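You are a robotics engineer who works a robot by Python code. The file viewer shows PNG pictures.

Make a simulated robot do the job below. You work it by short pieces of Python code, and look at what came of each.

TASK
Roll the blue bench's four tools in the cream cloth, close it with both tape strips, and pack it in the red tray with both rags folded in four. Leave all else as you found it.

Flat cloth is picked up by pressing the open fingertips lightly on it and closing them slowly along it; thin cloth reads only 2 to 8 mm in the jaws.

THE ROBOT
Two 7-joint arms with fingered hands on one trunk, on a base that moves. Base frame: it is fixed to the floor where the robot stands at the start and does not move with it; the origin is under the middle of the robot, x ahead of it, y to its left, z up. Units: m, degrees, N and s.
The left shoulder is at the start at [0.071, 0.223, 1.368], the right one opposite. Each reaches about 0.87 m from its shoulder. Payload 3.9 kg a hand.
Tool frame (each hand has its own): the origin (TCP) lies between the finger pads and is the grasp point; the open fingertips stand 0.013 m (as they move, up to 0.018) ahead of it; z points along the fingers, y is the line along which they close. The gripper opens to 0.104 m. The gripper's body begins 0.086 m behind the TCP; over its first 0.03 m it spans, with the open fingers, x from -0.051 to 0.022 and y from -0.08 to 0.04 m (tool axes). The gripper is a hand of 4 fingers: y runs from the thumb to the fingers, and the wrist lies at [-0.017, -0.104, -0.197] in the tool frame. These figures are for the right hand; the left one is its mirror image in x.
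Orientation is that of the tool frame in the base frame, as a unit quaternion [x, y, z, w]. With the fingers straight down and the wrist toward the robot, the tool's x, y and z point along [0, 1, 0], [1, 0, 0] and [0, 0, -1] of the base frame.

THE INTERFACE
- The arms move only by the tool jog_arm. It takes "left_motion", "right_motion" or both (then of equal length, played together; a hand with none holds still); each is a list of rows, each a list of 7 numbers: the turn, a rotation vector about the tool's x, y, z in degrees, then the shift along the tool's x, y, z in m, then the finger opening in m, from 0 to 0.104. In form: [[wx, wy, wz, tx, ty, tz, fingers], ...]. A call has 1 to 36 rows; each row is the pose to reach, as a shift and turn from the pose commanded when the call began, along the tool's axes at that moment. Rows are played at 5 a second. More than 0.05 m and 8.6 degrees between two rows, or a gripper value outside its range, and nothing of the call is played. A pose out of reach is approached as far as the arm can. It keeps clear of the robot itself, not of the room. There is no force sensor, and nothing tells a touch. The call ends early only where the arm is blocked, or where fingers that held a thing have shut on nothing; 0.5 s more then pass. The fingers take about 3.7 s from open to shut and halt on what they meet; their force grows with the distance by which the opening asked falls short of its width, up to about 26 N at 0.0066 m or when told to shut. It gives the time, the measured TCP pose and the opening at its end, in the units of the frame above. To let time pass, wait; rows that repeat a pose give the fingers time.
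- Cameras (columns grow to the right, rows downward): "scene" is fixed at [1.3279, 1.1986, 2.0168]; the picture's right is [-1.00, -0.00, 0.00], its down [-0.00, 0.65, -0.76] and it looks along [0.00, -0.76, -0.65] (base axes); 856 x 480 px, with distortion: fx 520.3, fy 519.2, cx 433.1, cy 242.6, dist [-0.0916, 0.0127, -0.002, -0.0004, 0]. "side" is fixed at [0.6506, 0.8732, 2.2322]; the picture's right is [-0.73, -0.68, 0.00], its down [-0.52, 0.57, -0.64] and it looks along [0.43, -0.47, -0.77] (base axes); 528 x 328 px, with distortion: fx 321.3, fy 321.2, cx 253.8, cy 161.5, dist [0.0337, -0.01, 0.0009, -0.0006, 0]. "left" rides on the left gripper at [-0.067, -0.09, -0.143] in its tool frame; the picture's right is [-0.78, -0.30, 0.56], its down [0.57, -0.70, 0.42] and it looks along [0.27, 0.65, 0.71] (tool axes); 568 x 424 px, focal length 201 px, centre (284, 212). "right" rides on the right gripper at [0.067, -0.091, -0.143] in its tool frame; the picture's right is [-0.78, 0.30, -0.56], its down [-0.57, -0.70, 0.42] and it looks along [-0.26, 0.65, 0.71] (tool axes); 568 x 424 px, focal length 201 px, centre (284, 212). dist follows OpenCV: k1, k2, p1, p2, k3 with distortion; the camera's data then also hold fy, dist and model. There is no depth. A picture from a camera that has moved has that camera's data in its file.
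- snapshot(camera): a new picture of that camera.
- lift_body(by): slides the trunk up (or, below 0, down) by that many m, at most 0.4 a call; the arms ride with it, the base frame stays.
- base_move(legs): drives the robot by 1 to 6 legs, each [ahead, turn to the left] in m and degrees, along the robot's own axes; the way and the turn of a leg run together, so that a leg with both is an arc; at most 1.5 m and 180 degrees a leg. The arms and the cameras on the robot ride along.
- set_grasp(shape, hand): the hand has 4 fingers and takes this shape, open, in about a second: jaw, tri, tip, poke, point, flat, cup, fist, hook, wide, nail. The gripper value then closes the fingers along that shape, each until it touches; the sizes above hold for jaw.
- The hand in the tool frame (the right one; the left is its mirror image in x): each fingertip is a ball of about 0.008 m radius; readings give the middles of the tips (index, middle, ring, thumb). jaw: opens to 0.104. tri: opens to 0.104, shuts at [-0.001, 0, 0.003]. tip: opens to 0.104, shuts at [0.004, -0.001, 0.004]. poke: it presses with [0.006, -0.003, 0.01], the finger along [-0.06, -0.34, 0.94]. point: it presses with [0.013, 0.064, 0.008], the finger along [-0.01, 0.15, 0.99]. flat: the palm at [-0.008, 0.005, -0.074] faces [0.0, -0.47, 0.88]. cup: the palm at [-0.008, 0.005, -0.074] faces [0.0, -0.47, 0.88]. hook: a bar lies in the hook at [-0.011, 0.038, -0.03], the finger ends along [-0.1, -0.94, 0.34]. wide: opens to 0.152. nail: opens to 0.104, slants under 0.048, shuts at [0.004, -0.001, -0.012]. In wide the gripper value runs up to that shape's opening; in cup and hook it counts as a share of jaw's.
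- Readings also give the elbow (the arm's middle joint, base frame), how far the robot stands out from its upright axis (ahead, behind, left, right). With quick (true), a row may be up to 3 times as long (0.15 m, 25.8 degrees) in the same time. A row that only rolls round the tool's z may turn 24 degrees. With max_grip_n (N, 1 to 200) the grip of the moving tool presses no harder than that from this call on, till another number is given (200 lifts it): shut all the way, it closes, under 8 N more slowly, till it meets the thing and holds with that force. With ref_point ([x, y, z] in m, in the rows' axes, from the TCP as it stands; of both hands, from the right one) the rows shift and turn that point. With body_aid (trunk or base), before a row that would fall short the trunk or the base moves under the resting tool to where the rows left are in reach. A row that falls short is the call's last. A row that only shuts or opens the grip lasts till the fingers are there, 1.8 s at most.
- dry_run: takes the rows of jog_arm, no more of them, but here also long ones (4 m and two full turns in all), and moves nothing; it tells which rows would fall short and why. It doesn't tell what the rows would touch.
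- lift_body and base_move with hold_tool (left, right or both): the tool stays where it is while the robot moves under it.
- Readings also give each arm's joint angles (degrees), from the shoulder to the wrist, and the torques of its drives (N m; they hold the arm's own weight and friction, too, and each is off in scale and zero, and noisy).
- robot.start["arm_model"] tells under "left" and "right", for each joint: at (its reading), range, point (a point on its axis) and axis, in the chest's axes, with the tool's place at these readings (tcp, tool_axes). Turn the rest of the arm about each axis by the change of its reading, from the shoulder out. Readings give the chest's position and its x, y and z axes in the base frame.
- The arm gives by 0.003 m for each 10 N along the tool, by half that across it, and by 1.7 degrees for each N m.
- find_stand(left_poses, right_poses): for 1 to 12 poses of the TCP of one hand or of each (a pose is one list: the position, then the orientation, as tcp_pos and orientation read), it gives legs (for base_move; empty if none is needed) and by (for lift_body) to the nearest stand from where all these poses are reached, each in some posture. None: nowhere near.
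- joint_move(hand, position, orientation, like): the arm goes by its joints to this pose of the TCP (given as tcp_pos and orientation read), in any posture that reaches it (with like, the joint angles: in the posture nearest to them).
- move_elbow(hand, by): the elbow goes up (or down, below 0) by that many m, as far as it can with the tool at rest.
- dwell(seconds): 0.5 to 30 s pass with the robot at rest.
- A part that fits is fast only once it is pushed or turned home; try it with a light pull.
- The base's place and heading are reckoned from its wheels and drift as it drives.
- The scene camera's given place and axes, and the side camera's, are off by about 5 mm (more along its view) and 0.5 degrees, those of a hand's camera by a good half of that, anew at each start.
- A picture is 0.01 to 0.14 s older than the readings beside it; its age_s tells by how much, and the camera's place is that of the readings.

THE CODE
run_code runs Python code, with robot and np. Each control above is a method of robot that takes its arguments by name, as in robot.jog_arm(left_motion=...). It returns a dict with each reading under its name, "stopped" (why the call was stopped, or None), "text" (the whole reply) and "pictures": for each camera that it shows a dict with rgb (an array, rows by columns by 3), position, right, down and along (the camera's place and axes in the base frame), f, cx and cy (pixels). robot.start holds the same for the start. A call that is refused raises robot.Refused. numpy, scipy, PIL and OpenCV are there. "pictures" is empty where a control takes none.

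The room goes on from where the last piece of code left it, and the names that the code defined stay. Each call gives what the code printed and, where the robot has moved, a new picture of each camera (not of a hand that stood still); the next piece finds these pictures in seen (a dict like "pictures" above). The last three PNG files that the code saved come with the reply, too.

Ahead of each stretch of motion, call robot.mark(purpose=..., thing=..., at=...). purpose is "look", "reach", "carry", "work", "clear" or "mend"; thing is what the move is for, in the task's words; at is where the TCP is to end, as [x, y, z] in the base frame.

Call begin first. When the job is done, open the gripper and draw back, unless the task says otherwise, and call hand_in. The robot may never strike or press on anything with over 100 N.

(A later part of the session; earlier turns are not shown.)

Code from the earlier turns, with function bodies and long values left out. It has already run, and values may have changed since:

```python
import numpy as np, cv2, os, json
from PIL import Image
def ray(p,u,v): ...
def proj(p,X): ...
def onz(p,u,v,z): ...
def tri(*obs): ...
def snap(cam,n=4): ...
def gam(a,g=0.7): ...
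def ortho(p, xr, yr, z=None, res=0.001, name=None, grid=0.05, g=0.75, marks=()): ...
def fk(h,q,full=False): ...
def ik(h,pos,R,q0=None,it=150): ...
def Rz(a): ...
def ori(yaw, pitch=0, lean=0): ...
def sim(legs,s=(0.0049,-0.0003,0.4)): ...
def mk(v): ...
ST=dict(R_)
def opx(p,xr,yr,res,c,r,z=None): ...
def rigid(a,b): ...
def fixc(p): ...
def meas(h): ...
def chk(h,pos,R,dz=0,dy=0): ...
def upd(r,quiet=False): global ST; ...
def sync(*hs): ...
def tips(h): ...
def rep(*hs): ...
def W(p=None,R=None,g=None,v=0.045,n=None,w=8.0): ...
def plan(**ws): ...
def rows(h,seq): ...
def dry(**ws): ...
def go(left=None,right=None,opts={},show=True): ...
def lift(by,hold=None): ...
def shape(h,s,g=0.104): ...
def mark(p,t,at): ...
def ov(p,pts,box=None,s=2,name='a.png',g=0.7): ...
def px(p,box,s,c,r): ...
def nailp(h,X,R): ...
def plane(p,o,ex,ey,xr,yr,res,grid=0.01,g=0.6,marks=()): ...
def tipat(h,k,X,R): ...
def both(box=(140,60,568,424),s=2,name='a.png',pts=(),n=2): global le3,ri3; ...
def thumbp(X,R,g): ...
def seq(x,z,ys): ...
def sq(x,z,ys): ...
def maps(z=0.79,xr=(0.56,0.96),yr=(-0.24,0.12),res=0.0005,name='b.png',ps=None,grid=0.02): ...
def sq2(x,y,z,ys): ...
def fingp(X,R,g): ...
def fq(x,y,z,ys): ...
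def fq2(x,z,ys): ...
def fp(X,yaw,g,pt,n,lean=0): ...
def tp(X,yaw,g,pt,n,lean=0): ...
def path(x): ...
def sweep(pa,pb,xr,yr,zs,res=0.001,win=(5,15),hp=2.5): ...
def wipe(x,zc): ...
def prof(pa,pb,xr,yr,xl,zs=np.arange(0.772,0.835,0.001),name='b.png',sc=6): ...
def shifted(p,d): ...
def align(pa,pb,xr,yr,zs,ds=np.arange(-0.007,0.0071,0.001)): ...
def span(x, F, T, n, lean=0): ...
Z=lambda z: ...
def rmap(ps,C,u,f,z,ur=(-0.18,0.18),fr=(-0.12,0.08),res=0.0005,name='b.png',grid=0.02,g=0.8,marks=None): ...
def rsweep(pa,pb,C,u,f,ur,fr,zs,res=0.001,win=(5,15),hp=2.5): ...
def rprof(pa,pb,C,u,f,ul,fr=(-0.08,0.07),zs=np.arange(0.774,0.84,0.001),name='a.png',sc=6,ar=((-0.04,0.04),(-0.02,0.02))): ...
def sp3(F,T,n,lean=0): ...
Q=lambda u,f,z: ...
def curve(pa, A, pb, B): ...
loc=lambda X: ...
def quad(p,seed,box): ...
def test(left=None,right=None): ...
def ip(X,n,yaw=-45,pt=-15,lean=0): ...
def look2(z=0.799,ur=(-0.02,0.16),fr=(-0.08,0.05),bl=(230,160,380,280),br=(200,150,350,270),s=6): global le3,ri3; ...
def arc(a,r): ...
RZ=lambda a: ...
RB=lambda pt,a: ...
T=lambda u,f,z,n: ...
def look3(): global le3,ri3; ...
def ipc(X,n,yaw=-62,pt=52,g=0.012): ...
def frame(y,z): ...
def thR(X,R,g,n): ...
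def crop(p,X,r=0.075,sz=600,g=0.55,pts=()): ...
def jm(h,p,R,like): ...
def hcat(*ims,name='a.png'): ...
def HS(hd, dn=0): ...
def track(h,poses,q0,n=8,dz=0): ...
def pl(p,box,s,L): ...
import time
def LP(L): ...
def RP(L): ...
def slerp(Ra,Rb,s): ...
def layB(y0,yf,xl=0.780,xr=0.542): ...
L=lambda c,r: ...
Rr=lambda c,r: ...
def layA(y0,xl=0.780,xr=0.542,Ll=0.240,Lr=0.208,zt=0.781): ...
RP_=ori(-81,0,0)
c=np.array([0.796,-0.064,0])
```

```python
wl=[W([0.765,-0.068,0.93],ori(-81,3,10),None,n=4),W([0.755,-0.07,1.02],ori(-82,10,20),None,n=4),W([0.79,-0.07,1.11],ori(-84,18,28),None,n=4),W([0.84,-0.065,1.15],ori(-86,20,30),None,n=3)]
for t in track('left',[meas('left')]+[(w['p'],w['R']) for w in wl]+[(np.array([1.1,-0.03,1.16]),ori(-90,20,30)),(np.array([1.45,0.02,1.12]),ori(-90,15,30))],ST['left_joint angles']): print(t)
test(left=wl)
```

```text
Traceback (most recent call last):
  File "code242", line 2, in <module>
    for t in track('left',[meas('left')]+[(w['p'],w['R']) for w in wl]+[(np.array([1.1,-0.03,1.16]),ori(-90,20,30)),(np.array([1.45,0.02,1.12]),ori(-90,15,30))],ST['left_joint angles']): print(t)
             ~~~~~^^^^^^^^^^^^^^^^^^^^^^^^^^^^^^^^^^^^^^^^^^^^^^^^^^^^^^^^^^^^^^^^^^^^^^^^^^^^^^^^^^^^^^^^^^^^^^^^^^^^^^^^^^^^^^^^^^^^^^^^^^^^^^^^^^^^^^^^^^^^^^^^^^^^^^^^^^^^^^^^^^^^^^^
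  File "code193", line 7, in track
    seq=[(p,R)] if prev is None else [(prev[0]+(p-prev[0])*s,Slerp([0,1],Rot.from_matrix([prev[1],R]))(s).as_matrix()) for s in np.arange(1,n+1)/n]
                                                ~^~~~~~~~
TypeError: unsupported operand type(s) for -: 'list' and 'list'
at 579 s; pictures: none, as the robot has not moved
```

```python
def trk(h,ws,extra=()):
    for t in track(h,[meas(h)]+[(np.array(w['p'],float),w['R']) for w in list(ws)+list(extra)],ST[h+'_joint angles']): print(t)
ex=[W([1.1,-0.03,1.16],ori(-90,20,30)),W([1.45,0.02,1.12],ori(-90,15,30))]
trk('left',wl,ex)
test(left=wl);test(left=wl+ex)
```

```text
([17.0, 2.0, -58.0, 79.0, -21.0, -73.0, 74.0], np.float64(0.0), 73, [1.04, 0.27, 1.06])
([23.0, -4.0, -59.0, 82.0, -23.0, -91.0, 67.0], np.float64(0.0), 75, [1.01, 0.24, 1.08])
([32.0, -8.0, -61.0, 84.0, -27.0, -103.0, 58.0], np.float64(0.0), 92, [0.99, 0.21, 1.1])
([37.0, -3.0, -62.0, 97.0, -31.0, -111.0, 45.0], np.float64(0.0), 105, [1.01, 0.19, 1.11])
([35.0, 4.0, -59.0, 109.0, -33.0, -112.0, 36.0], np.float64(0.0), 111, [1.05, 0.19, 1.1])
([-8.0, -20.0, -21.0, 141.0, -39.0, -75.0, -29.0], np.float64(0.012), 75, [0.95, 0.37, 1.06])
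([18.0, 6.0, 55.0, 122.0, 19.0, -87.0, -64.0], np.float64(0.018), 76, [1.11, 0.26, 1.07])
ok
left hand would fall short: row 22, 23, 24, 25, 26, 27, 28, 29 (row 22: the arm would meet the robot's body; short by 0.017 m and 0.0 degrees; another posture of the arm reaches the last pose; with body_aid the robot looks for a place from which the rows are in reach)
at 579 s; pictures: scene, side
```

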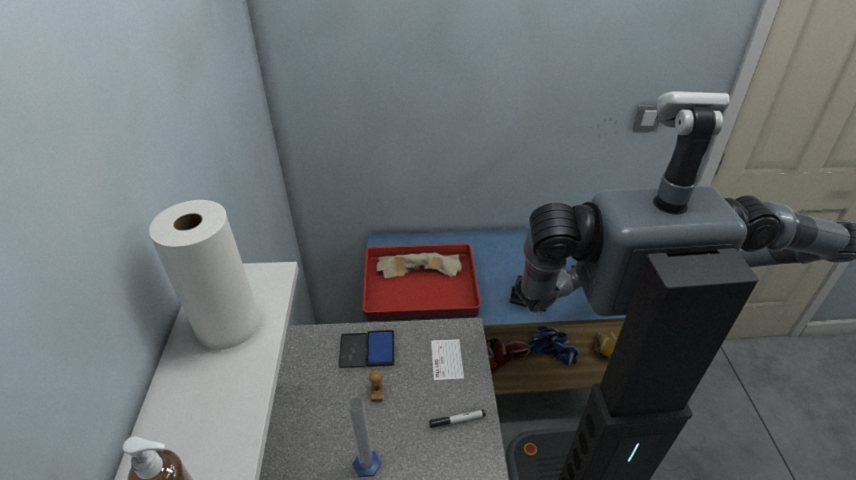

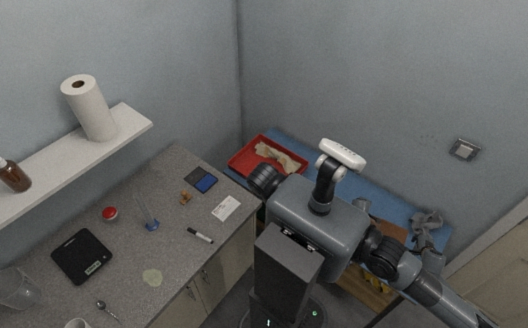

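```python
wl=[W([0.765,-0.075,0.93],ori(-81,3,8),None,n=4),W([0.755,-0.10,1.02],ori(-82,10,15),None,n=4),W([0.81,-0.135,1.09],ori(-84,18,20),None,n=4)]
ex=[W([1.0,-0.17,1.10],ori(-88,20,15),v=0.05),W([1.2,-0.14,1.125],ori(-90,18,18),v=0.05),W([1.37,-0.04,1.115],ori(-90,12,22),v=0.05),W([1.46,0.02,1.08],ori(-90,10,25),v=0.05)]
trk('left',wl,ex)
test(left=wl);test(left=wl+ex)
```

```text
([17.0, 2.0, -58.0, 79.0, -21.0, -73.0, 74.0], np.float64(0.0), 73, [1.04, 0.27, 1.06])
([23.0, -4.0, -58.0, 82.0, -22.0, -89.0, 67.0], np.float64(0.0), 75, [1.01, 0.24, 1.08])
([33.0, -7.0, -58.0, 83.0, -25.0, -98.0, 60.0], np.float64(0.0), 90, [0.99, 0.2, 1.1])
([37.0, 2.0, -55.0, 93.0, -26.0, -98.0, 50.0], np.float64(0.0), 98, [1.03, 0.18, 1.11])
([22.0, 26.0, -36.0, 115.0, -12.0, -80.0, 38.0], np.float64(0.0), 80, [1.17, 0.24, 1.1])
([6.0, 46.0, -9.0, 124.0, 13.0, -68.0, 21.0], np.float64(0.0), 68, [1.27, 0.32, 1.13])
([-19.0, 53.0, 19.0, 124.0, 35.0, -59.0, 3.0], np.float64(0.0), 59, [1.29, 0.44, 1.17])
([-30.0, 52.0, 29.0, 117.0, 44.0, -50.0, -12.0], np.float64(0.0), 50, [1.28, 0.48, 1.19])
ok
ok
at 579 s; pictures: scene, side
```

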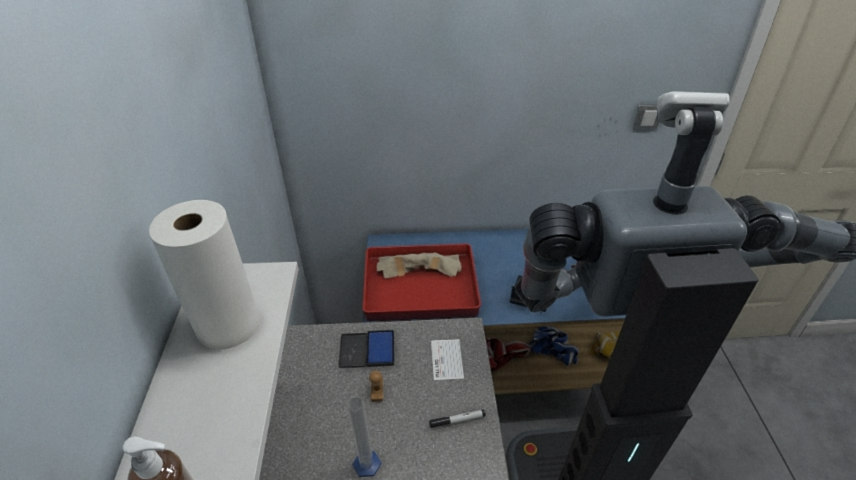

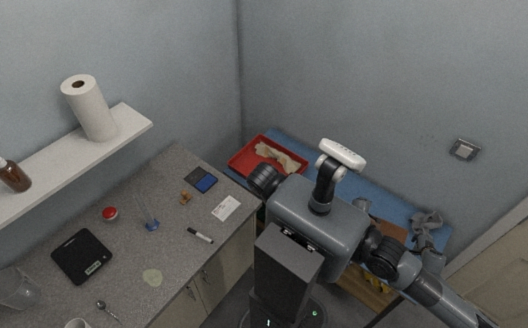

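```python
wl=[W([0.765,-0.075,0.93],ori(-81,2,8),None,n=4),W([0.755,-0.10,1.02],ori(-82,6,15),None,n=4),W([0.81,-0.135,1.09],ori(-84,10,20),None,n=4)]
if test(left=wl):
    mark('carry','brown rag',wl[-1]['p'])
    r=go(left=wl)
    both((0,0,568,424),1.45,'a.png',n=2)
    sd=snap('side',4);hcat(crop(sd,[0.8,-0.13,0.95],0.2,700)[0],name='b.png')
```

```text
ok
left joints allow a turn about the tool's z of: [170.0, -30.0]
left p [ 0.81   -0.1352  1.0913] err mm [ 0.  -0.2  1.3] deg [-0.2  0.3  0.3] gap 0.0061 
   q [48.2, 7.3, -59.1, 93.2, -5.5, -106.3, 58.6] tq [13.3, -2.69, 6.11, 4.92, -1.31, 0.07, 0.03] elb [1.05, 0.134, 1.15] 
   tips [[0.8046, -0.1471, 1.0862], [0.8208, -0.1436, 1.0937], [0.815, -0.1183, 1.1595], [0.8088, -0.1298, 1.0882]]
chest [0.8344, 0.4281, 1.3335] t 581.8
at 584 s; pictures: scene, left, side, a.png, b.png
```

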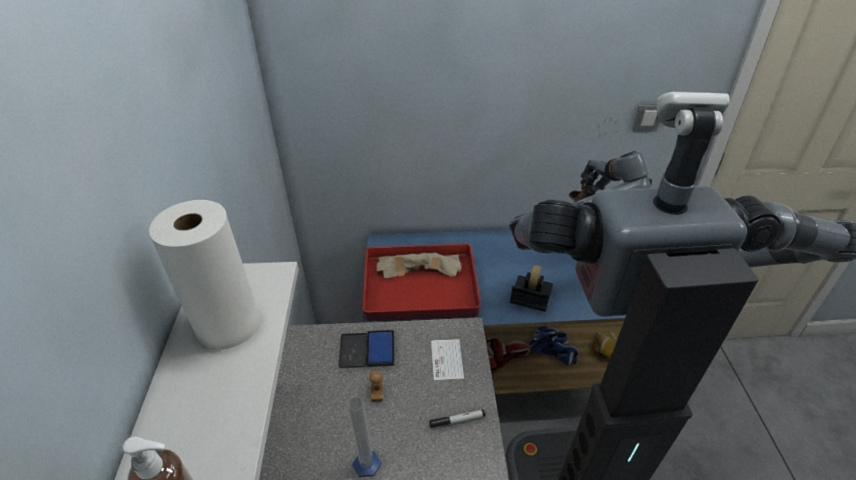

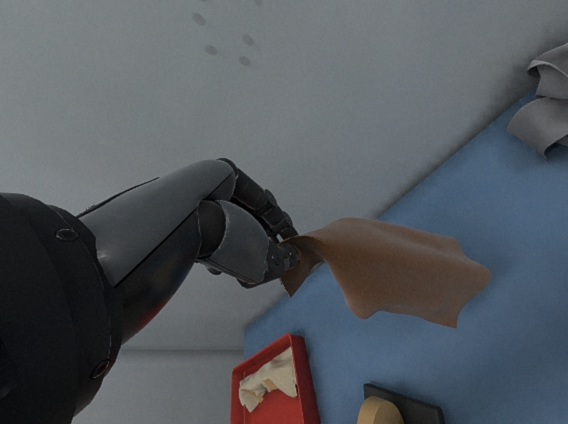

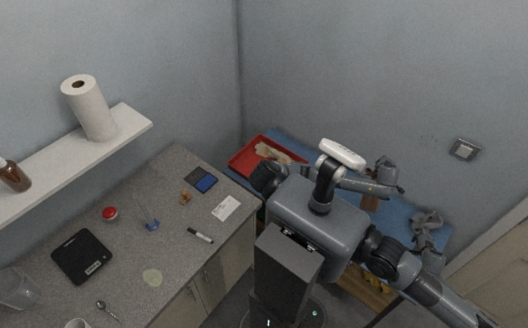

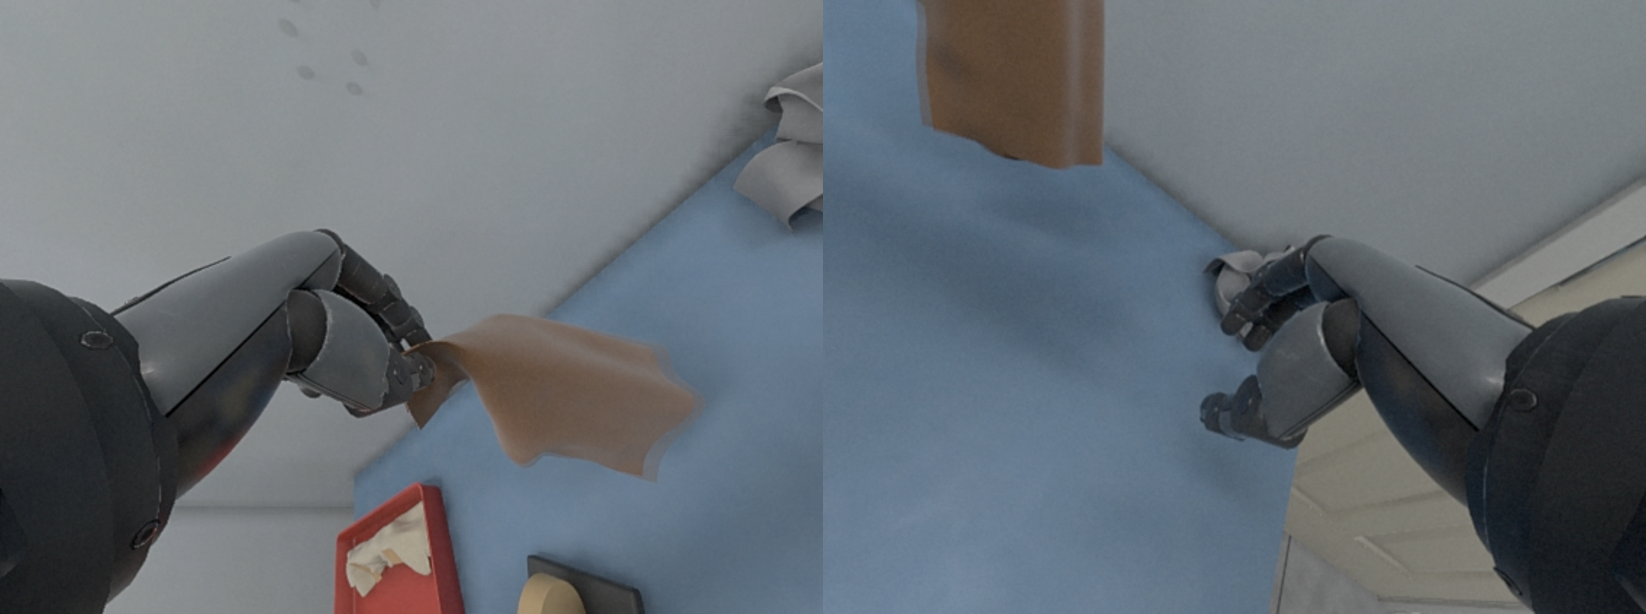

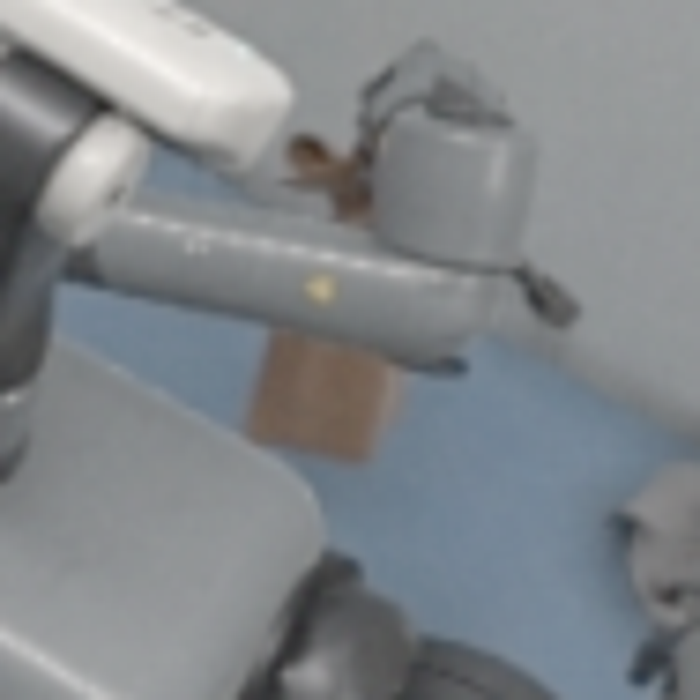

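```python
le3=snap('left',3);ri3=snap('right',3)
bl=(260,190,510,350);br=(40,0,220,130)
hcat(ov(le3,(),bl,4,None,g=0.6),ov(ri3,(),br,4,None,g=0.6),name='a.png')
```

```text
at 587 s; pictures: a.png
```

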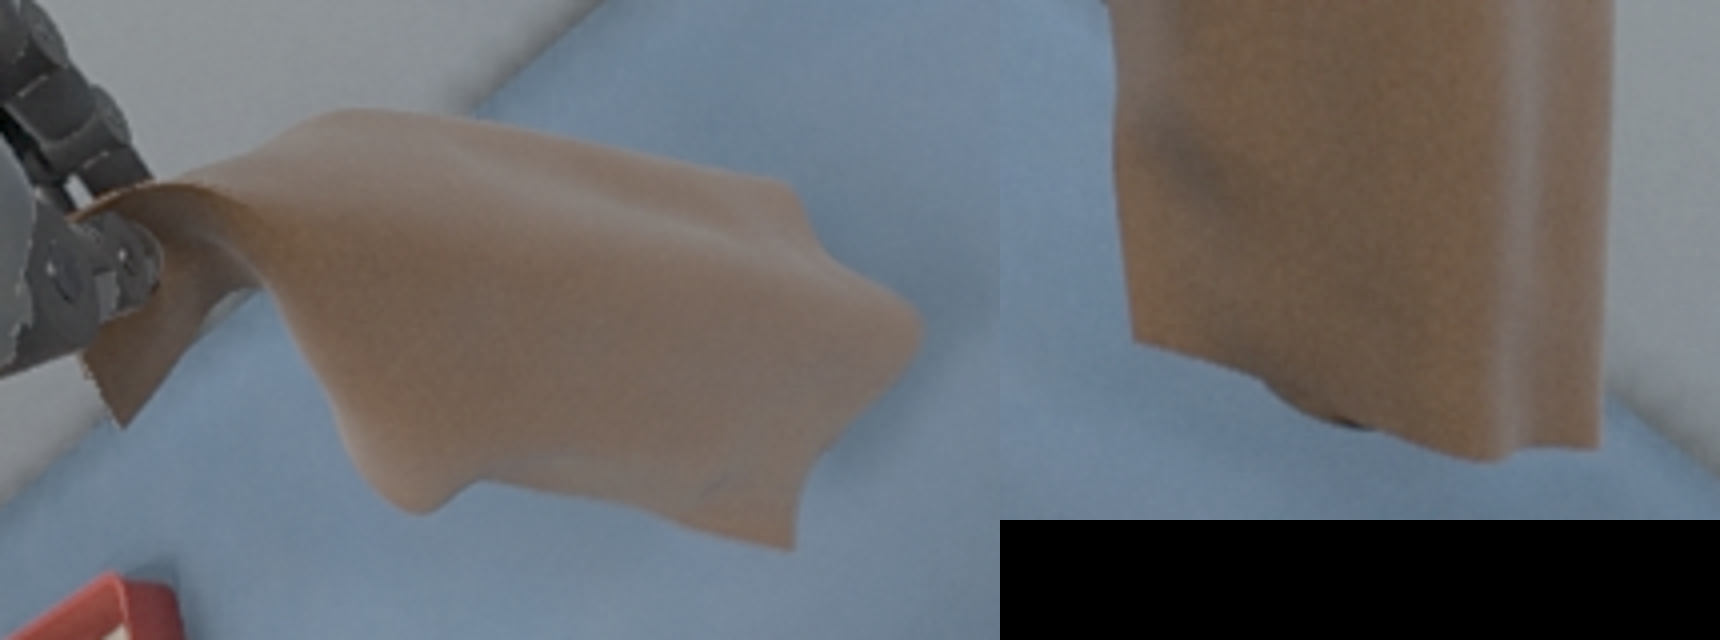

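```python
L=lambda c,r:px(le3,bl,4,c,r);Rr=lambda c,r:px(ri3,br,4,c-1000,r)
print('near',tri(L(794,550),Rr(1135,341)));print('ridge',tri(L(922,325),Rr(1490,462)));print('far',tri(L(792,186),Rr(1601,449)))
print(le3['position'],meas('left')[0])
```

```text
near (array([ 0.7994, -0.0821,  0.848 ]), [0.0006, 0.0006])
ridge (array([ 0.729 , -0.1217,  0.8554]), [0.0016, 0.0016])
far (array([ 0.7301, -0.1747,  0.8497]), [0.0003, 0.0003])
[ 0.6919 -0.0331  1.1865] [ 0.81   -0.1352  1.0913]
at 587 s; pictures: none, as the robot has not moved
```

```python
wl=[W([1.0,-0.165,1.10],ori(-84,10,18),v=0.04),W([1.2,-0.13,1.115],ori(-76,10,18),v=0.04),W([1.36,-0.03,1.11],ori(-62,10,20),v=0.04),W([1.42,0.04,1.075],ori(-53,10,20),v=0.025)]
ex=[W([1.37,0.035,1.01],ori(-60,8,20),n=2),W([1.29,0.025,0.95],ori(-75,4,15),n=3),W([1.215,0.018,0.90],ori(-90,0,10),n=3),W([1.25,0.018,0.86],ori(-90,0,0),n=2),W([1.31,0.018,0.80],ori(-90,0,0),n=2)]
trk('left',wl,ex)
test(left=wl);
try: test(left=[dict(w,v=0.08) for w in wl]+ex)
except Exception as e: print(e)
```

```text
([48.0, 7.0, -59.0, 93.0, -6.0, -106.0, 59.0], np.float64(0.0), 106, [1.05, 0.13, 1.15])
([35.0, 33.0, -44.0, 112.0, 1.0, -95.0, 47.0], np.float64(0.0), 95, [1.19, 0.18, 1.14])
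([16.0, 52.0, -20.0, 121.0, 12.0, -86.0, 41.0], np.float64(0.0), 86, [1.28, 0.28, 1.16])
([-12.0, 58.0, 6.0, 125.0, 15.0, -80.0, 39.0], np.float64(0.0), 80, [1.31, 0.4, 1.18])
([-26.0, 52.0, 15.0, 124.0, 10.0, -75.0, 40.0], np.float64(0.0), 75, [1.29, 0.46, 1.17])
([-27.0, 49.0, 4.0, 124.0, 3.0, -69.0, 42.0], np.float64(0.0), 69, [1.27, 0.47, 1.16])
([-27.0, 48.0, -5.0, 124.0, 3.0, -59.0, 39.0], np.float64(0.0), 59, [1.26, 0.48, 1.15])
([-23.0, 49.0, -15.0, 121.0, 9.0, -52.0, 32.0], np.float64(0.0), 52, [1.27, 0.46, 1.15])
([-23.0, 53.0, -13.0, 112.0, 27.0, -38.0, 26.0], np.float64(0.0), 38, [1.28, 0.46, 1.16])
([-17.0, 55.0, -18.0, 95.0, 37.0, -26.0, 17.0], np.float64(0.0), 26, [1.29, 0.43, 1.16])
ok
ok
at 587 s; pictures: scene, side
```

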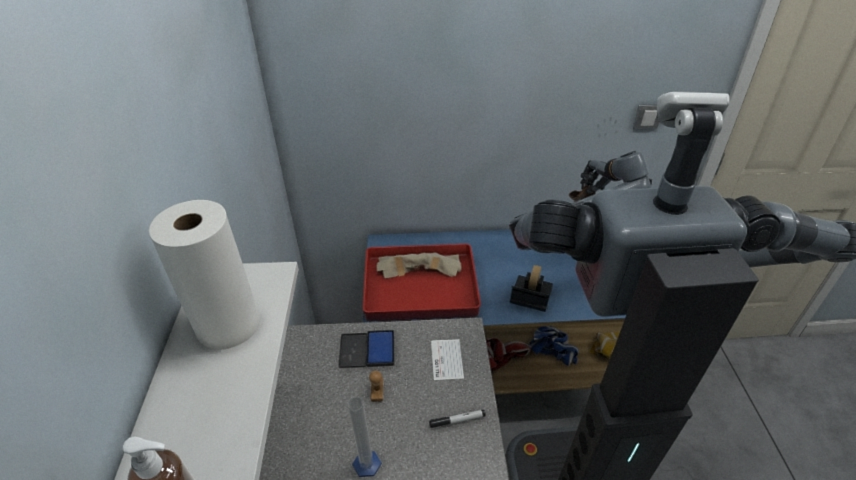

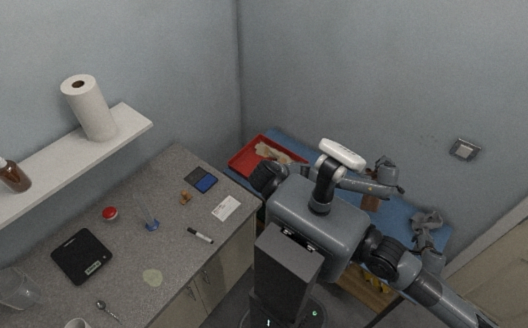

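```python
mark('carry','brown rag',wl[-1]['p'])
r=go(left=wl)
time.sleep(1.0)
le3=snap('left',3);sc=snap('scene',4)
hcat(ov(le3,(),(140,60,568,424),2,None,g=0.6),ov(sc,(),(340,150,540,330),4,None,g=0.7),name='a.png')
Image.fromarray(ortho(le3,(1.12,1.58),(-0.22,0.16),z=0.783,res=0.0005,grid=0.02,marks=tips('left'))).save('b.png')
```

```text
left joints allow a turn about the tool's z of: [230.0, -200.0]
left p [1.4188 0.0406 1.0735] err mm [-1.2  0.6 -1.5] deg [-0.2 -0.  -0. ] gap 0.0061 
   q [-25.9, 52.5, 14.6, 124.5, 10.1, -74.7, 40.8] tq [3.3, 8.65, 7.66, 4.8, -1.19, 0.45, 0.06] elb [1.2859, 0.4649, 1.1761] 
   tips [[1.4202, 0.0271, 1.0689], [1.4324, 0.0389, 1.076], [1.4143, 0.0575, 1.1417], [1.4153, 0.0453, 1.0715]]
chest [0.834, 0.4285, 1.334] t 591.5
at 594 s; pictures: scene, left, side, a.png, b.png
```

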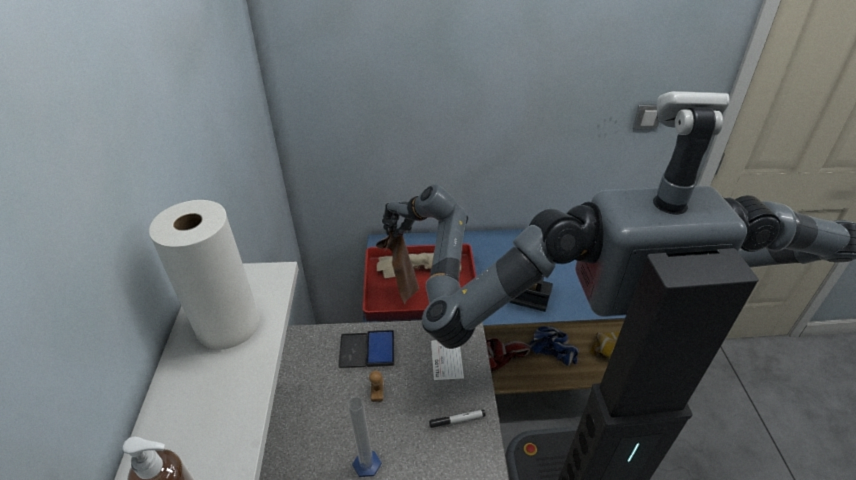

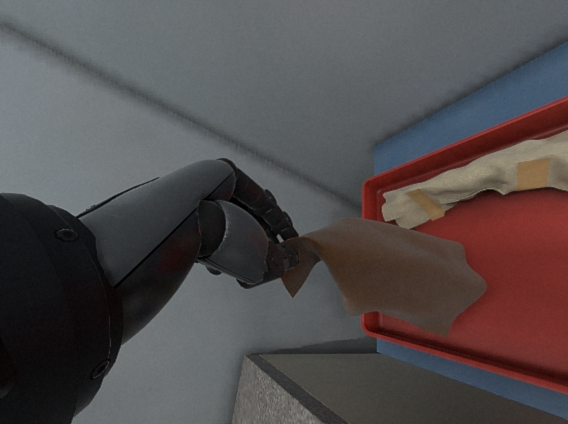

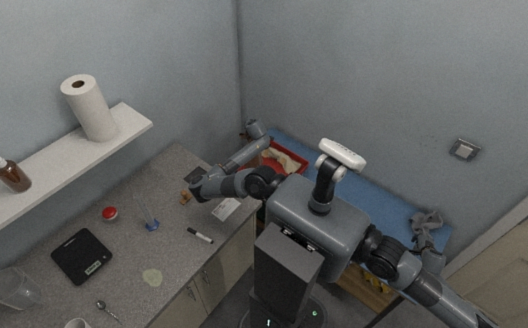

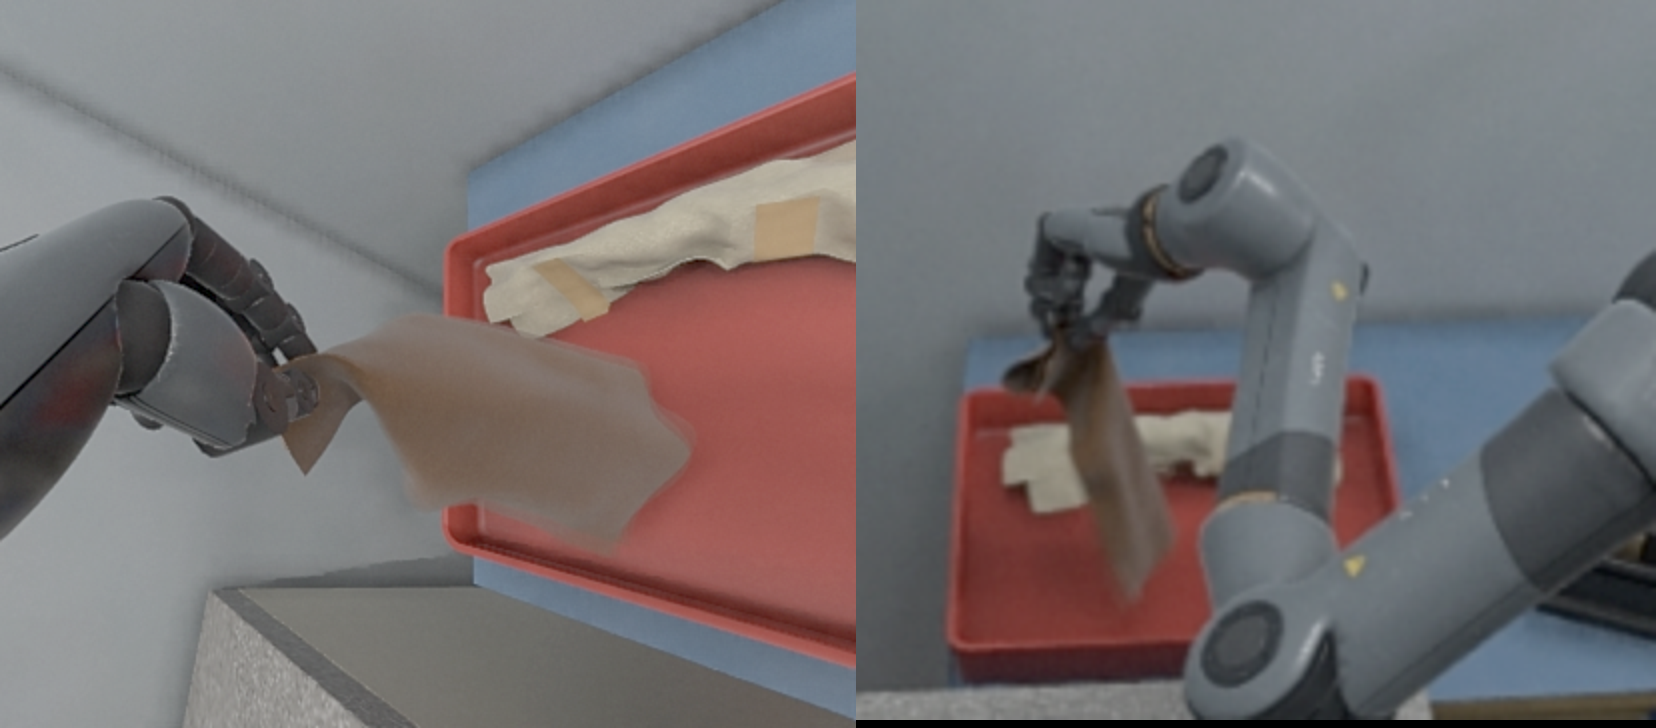

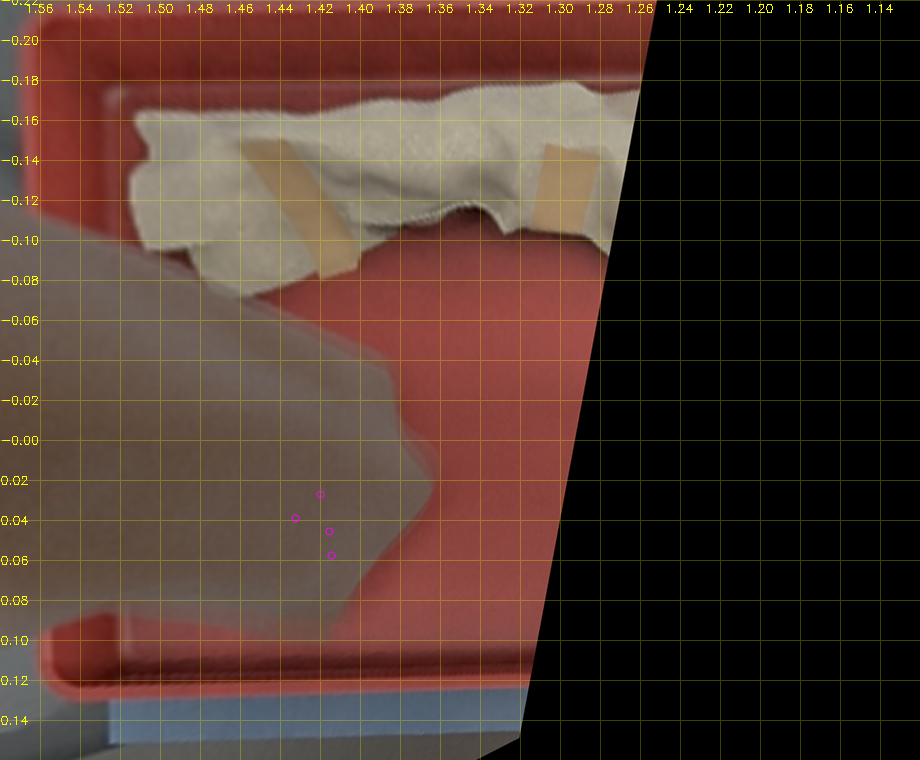

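```python
wl=[W([1.44,0.022,1.04],ori(-52,8,20),None,n=4),W([1.405,0.02,1.016],ori(-56,7,20),None,n=3),W([1.355,0.018,0.995],ori(-66,5,20),None,n=4),W([1.30,0.014,0.96],ori(-79,2,20),None,n=4),W([1.255,0.011,0.92],ori(-90,0,18),None,n=4)]
if test(left=wl):
    mark('work','brown rag',wl[-1]['p'])
    r=go(left=wl)
    le3=snap('left',3);sc=snap('scene',4)
    hcat(ov(le3,(),(140,60,568,424),2,None,g=0.6),ov(sc,(),(340,150,540,330),4,None,g=0.7),name='a.png')
    Image.fromarray(ortho(le3,(1.12,1.58),(-0.22,0.16),z=0.785,res=0.0005,grid=0.02,marks=tips('left'))).save('b.png')
```

```text
ok
left joints allow a turn about the tool's z of: [230.0, -150.0]
left p [1.2529 0.0099 0.9188] err mm [-2.1 -1.1 -1.2] deg [-0.3  0.4  0.2] gap 0.0061 
   q [-22.3, 51.6, -13.8, 120.8, 5.8, -54.4, 31.1] tq [3.39, 6.76, 7.12, 6.25, -1.02, 0.44, 0.09] elb [1.276, 0.454, 1.1561] 
   tips [[1.2463, -0.0013, 0.9127], [1.2634, 0.0007, 0.9193], [1.2616, 0.0152, 0.9885], [1.2517, 0.016, 0.9172]]
chest [0.8339, 0.4283, 1.333] t 600.9
at 601 s; pictures: scene, left, side, a.png, b.png
```

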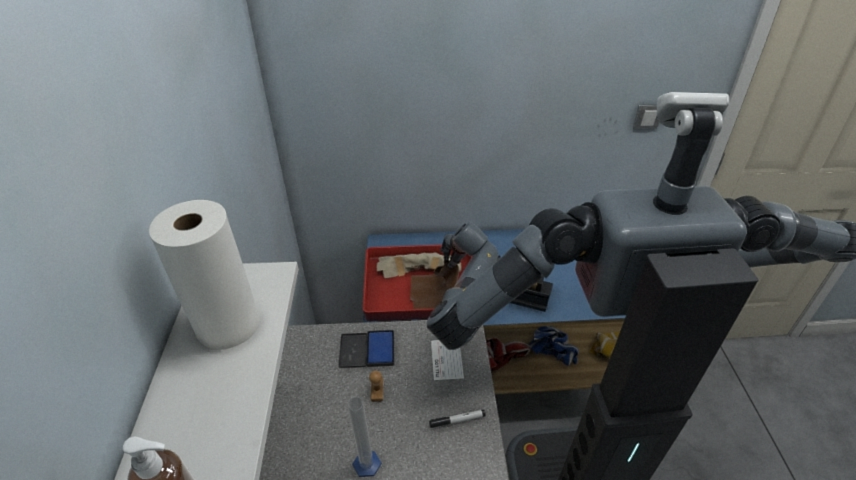

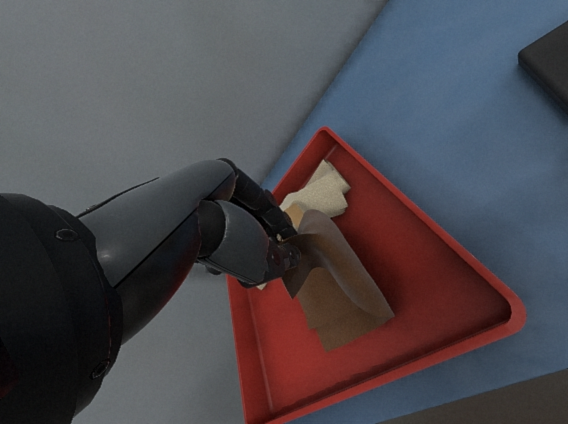

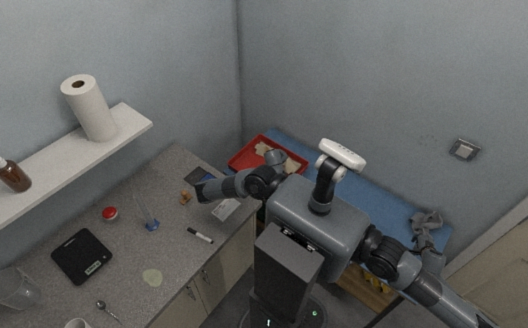

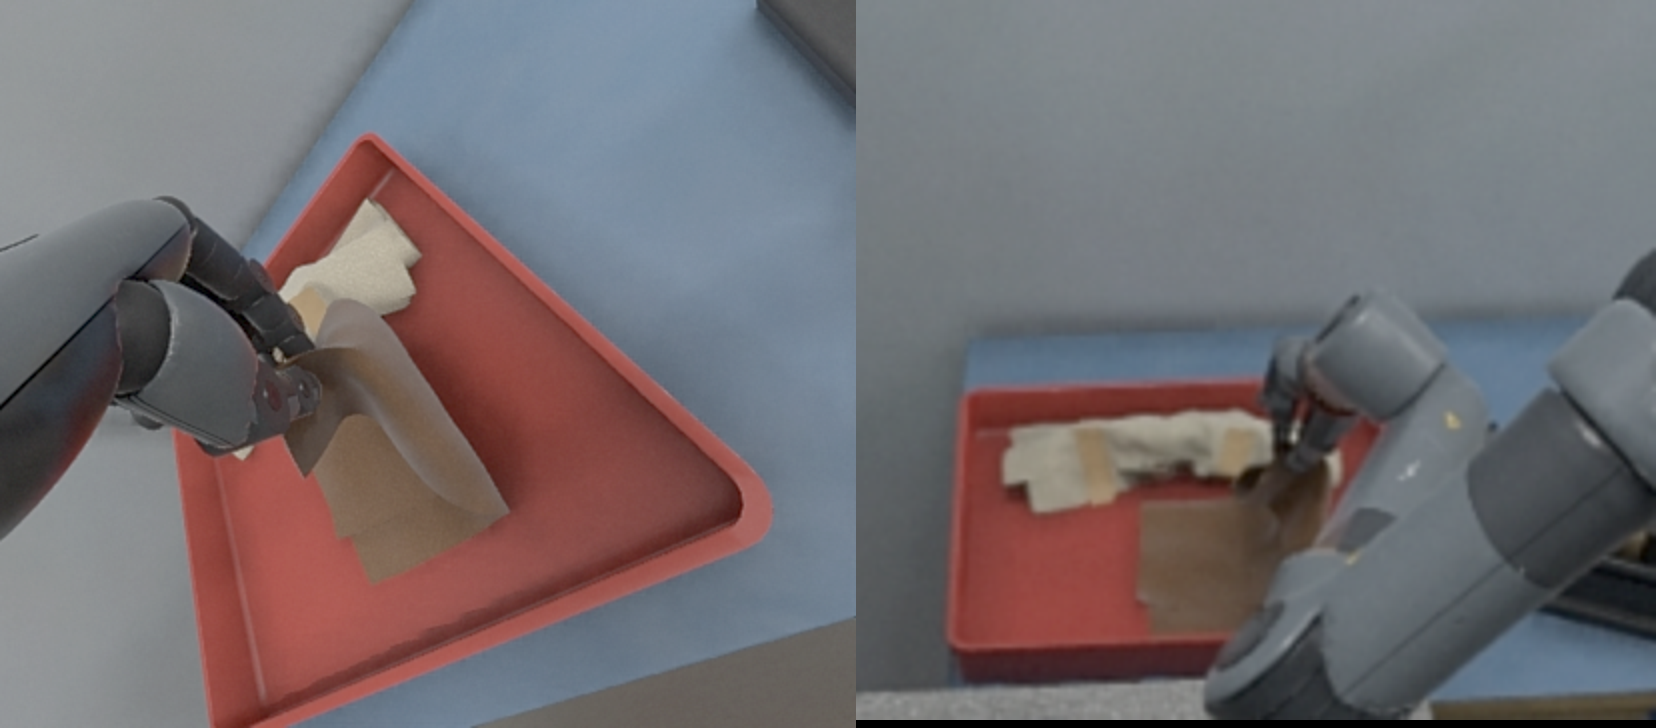

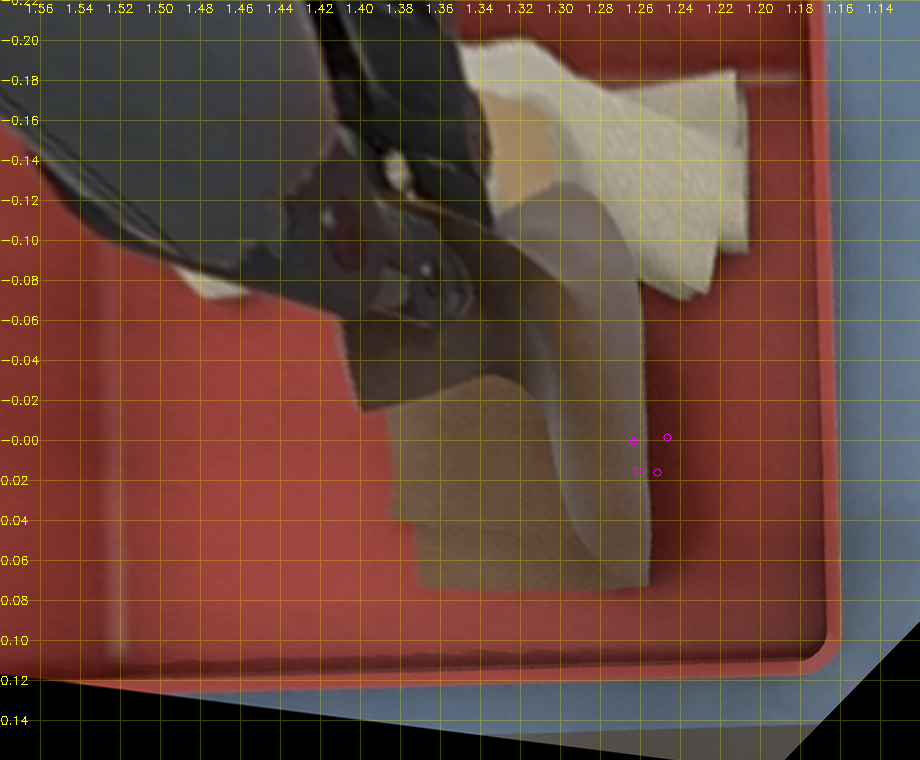

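```python
wl=[W([1.212,0.018,0.917],ori(-90,0,16),None,n=4)]
if test(left=wl):
    mark('work','brown rag',wl[-1]['p'])
    r=go(left=wl)
    le3=snap('left',3);sc=snap('scene',4)
    hcat(ortho(le3,(1.12,1.58),(-0.22,0.16),z=0.785,res=0.0005,grid=0.02,marks=tips('left')),ov(sc,(),(340,200,500,330),5,None,g=0.7),name='b.png')
```

```text
ok
left joints allow a turn about the tool's z of: [240.0, -130.0]
left p [1.2095 0.017  0.9157] err mm [-2.5 -1.  -1.3] deg [-0.2  0.1  0.3] gap 0.0061 
   q [-22.0, 48.0, -17.7, 123.8, 1.2, -57.9, 33.3] tq [3.27, 5.73, 6.27, 6.31, -1.06, 0.54, 0.01] elb [1.2619, 0.4559, 1.1421] 
   tips [[1.2027, 0.0058, 0.9097], [1.22, 0.0079, 0.9159], [1.2203, 0.0223, 0.9851], [1.2082, 0.0231, 0.9142]]
chest [0.8339, 0.4284, 1.333] t 602.3
at 602 s; pictures: scene, left, side, b.png
```

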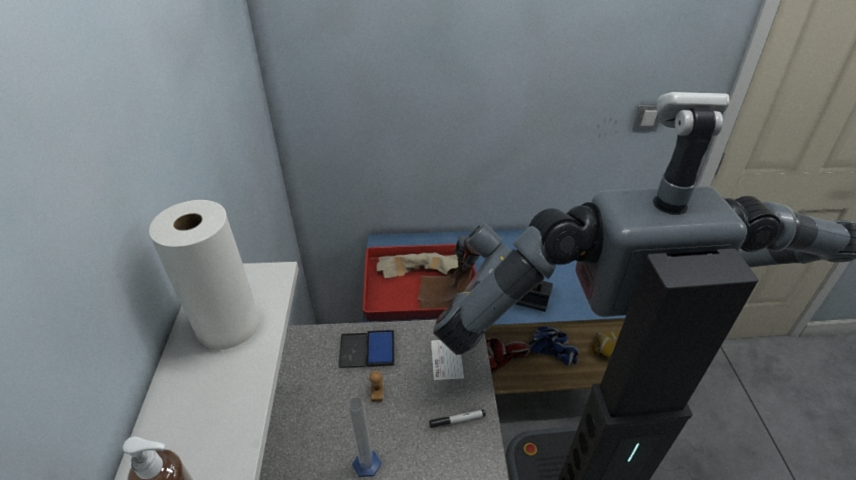

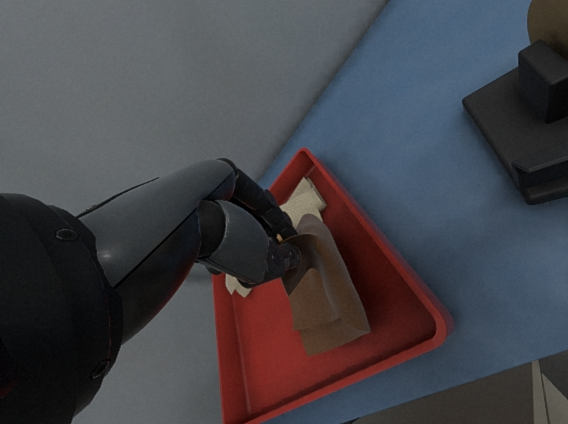

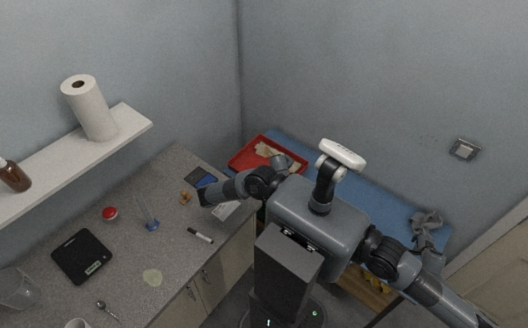

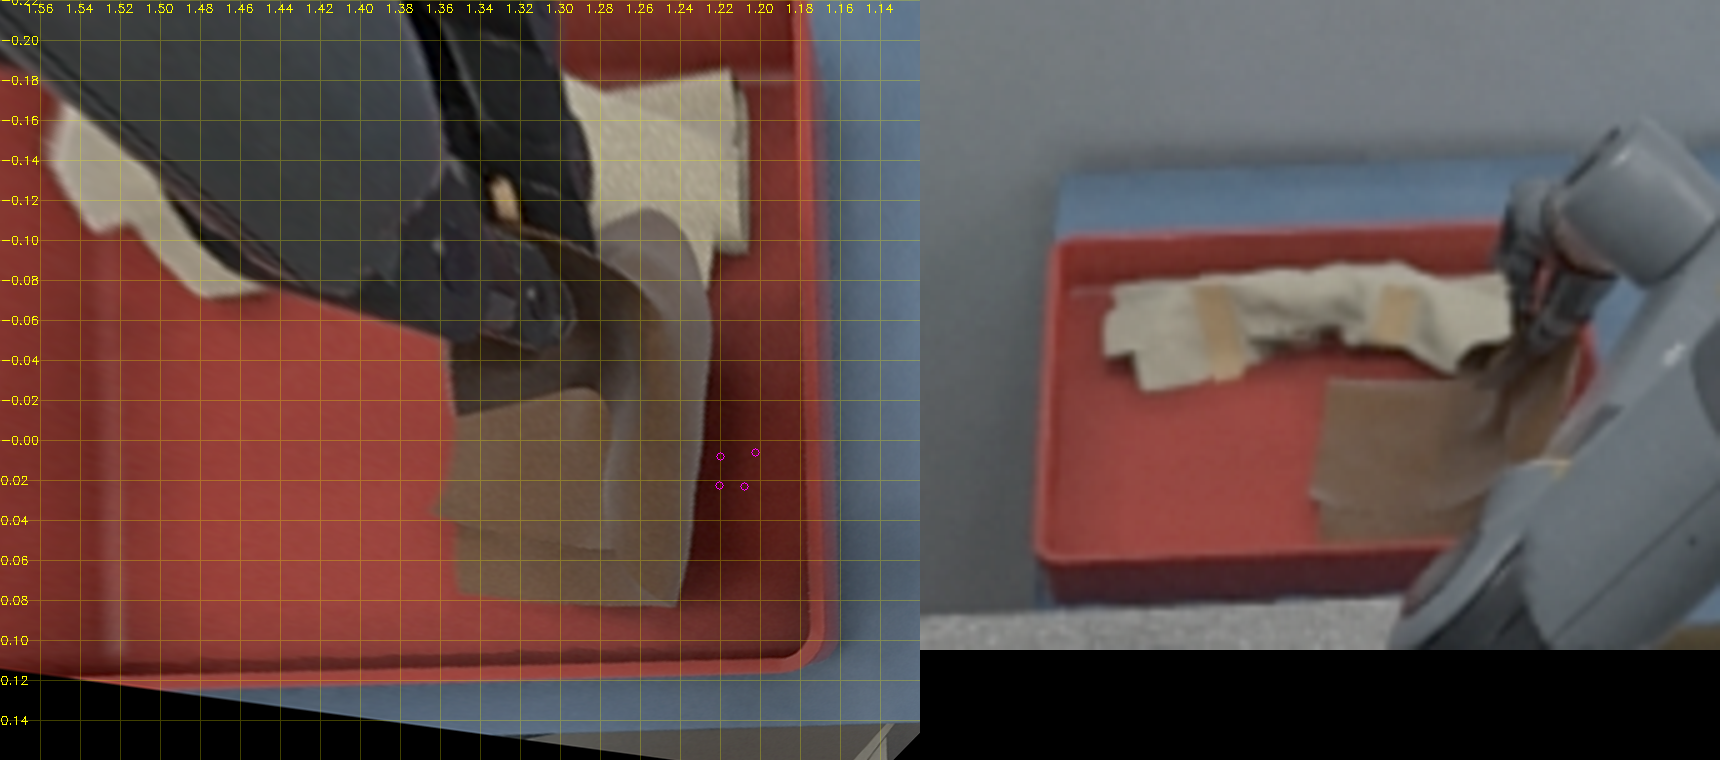

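```python
wl=[W([1.212,0.014,0.895],ori(-90,0,12),None,n=2),W([1.245,0.008,0.875],ori(-90,0,4),None,n=3),W([1.29,0.002,0.858],ori(-90,0,-2),None,n=3),W([1.318,-0.001,0.845],ori(-90,0,-4),None,n=3)]
if test(left=wl):
    mark('work','brown rag',wl[-1]['p'])
    r=go(left=wl)
    le3=snap('left',4);sc=snap('scene',4)
    hcat(ov(le3,tips('left'),(180,130,480,424),2.8,None,g=0.6),ov(sc,(),(360,220,500,330),6,None,g=0.7),name='a.png')
    hcat(ortho(le3,(1.12,1.48),(-0.16,0.16),z=0.787,res=0.0005,grid=0.02,marks=tips('left')),name='b.png')
```

```text
ok
left joints allow a turn about the tool's z of: [10.0, -200.0]
left p [ 1.3162 -0.0029  0.8431] err mm [-1.8 -1.9 -1.9] deg [-0.3  0.2  0. ] gap 0.0061 
   q [-15.6, 62.7, -17.0, 98.5, 51.0, -27.3, 14.5] tq [5.19, 9.5, 8.04, 3.86, -0.77, 0.64, 0.1] elb [1.3109, 0.4159, 1.1931] 
   tips [[1.3077, -0.014, 0.8399], [1.3261, -0.0121, 0.8397], [1.3502, 0.0025, 0.9045], [1.3145, 0.0032, 0.8421]]
chest [0.8344, 0.428, 1.3327] t 604.8
at 605 s; pictures: scene, left, side, a.png, b.png
```

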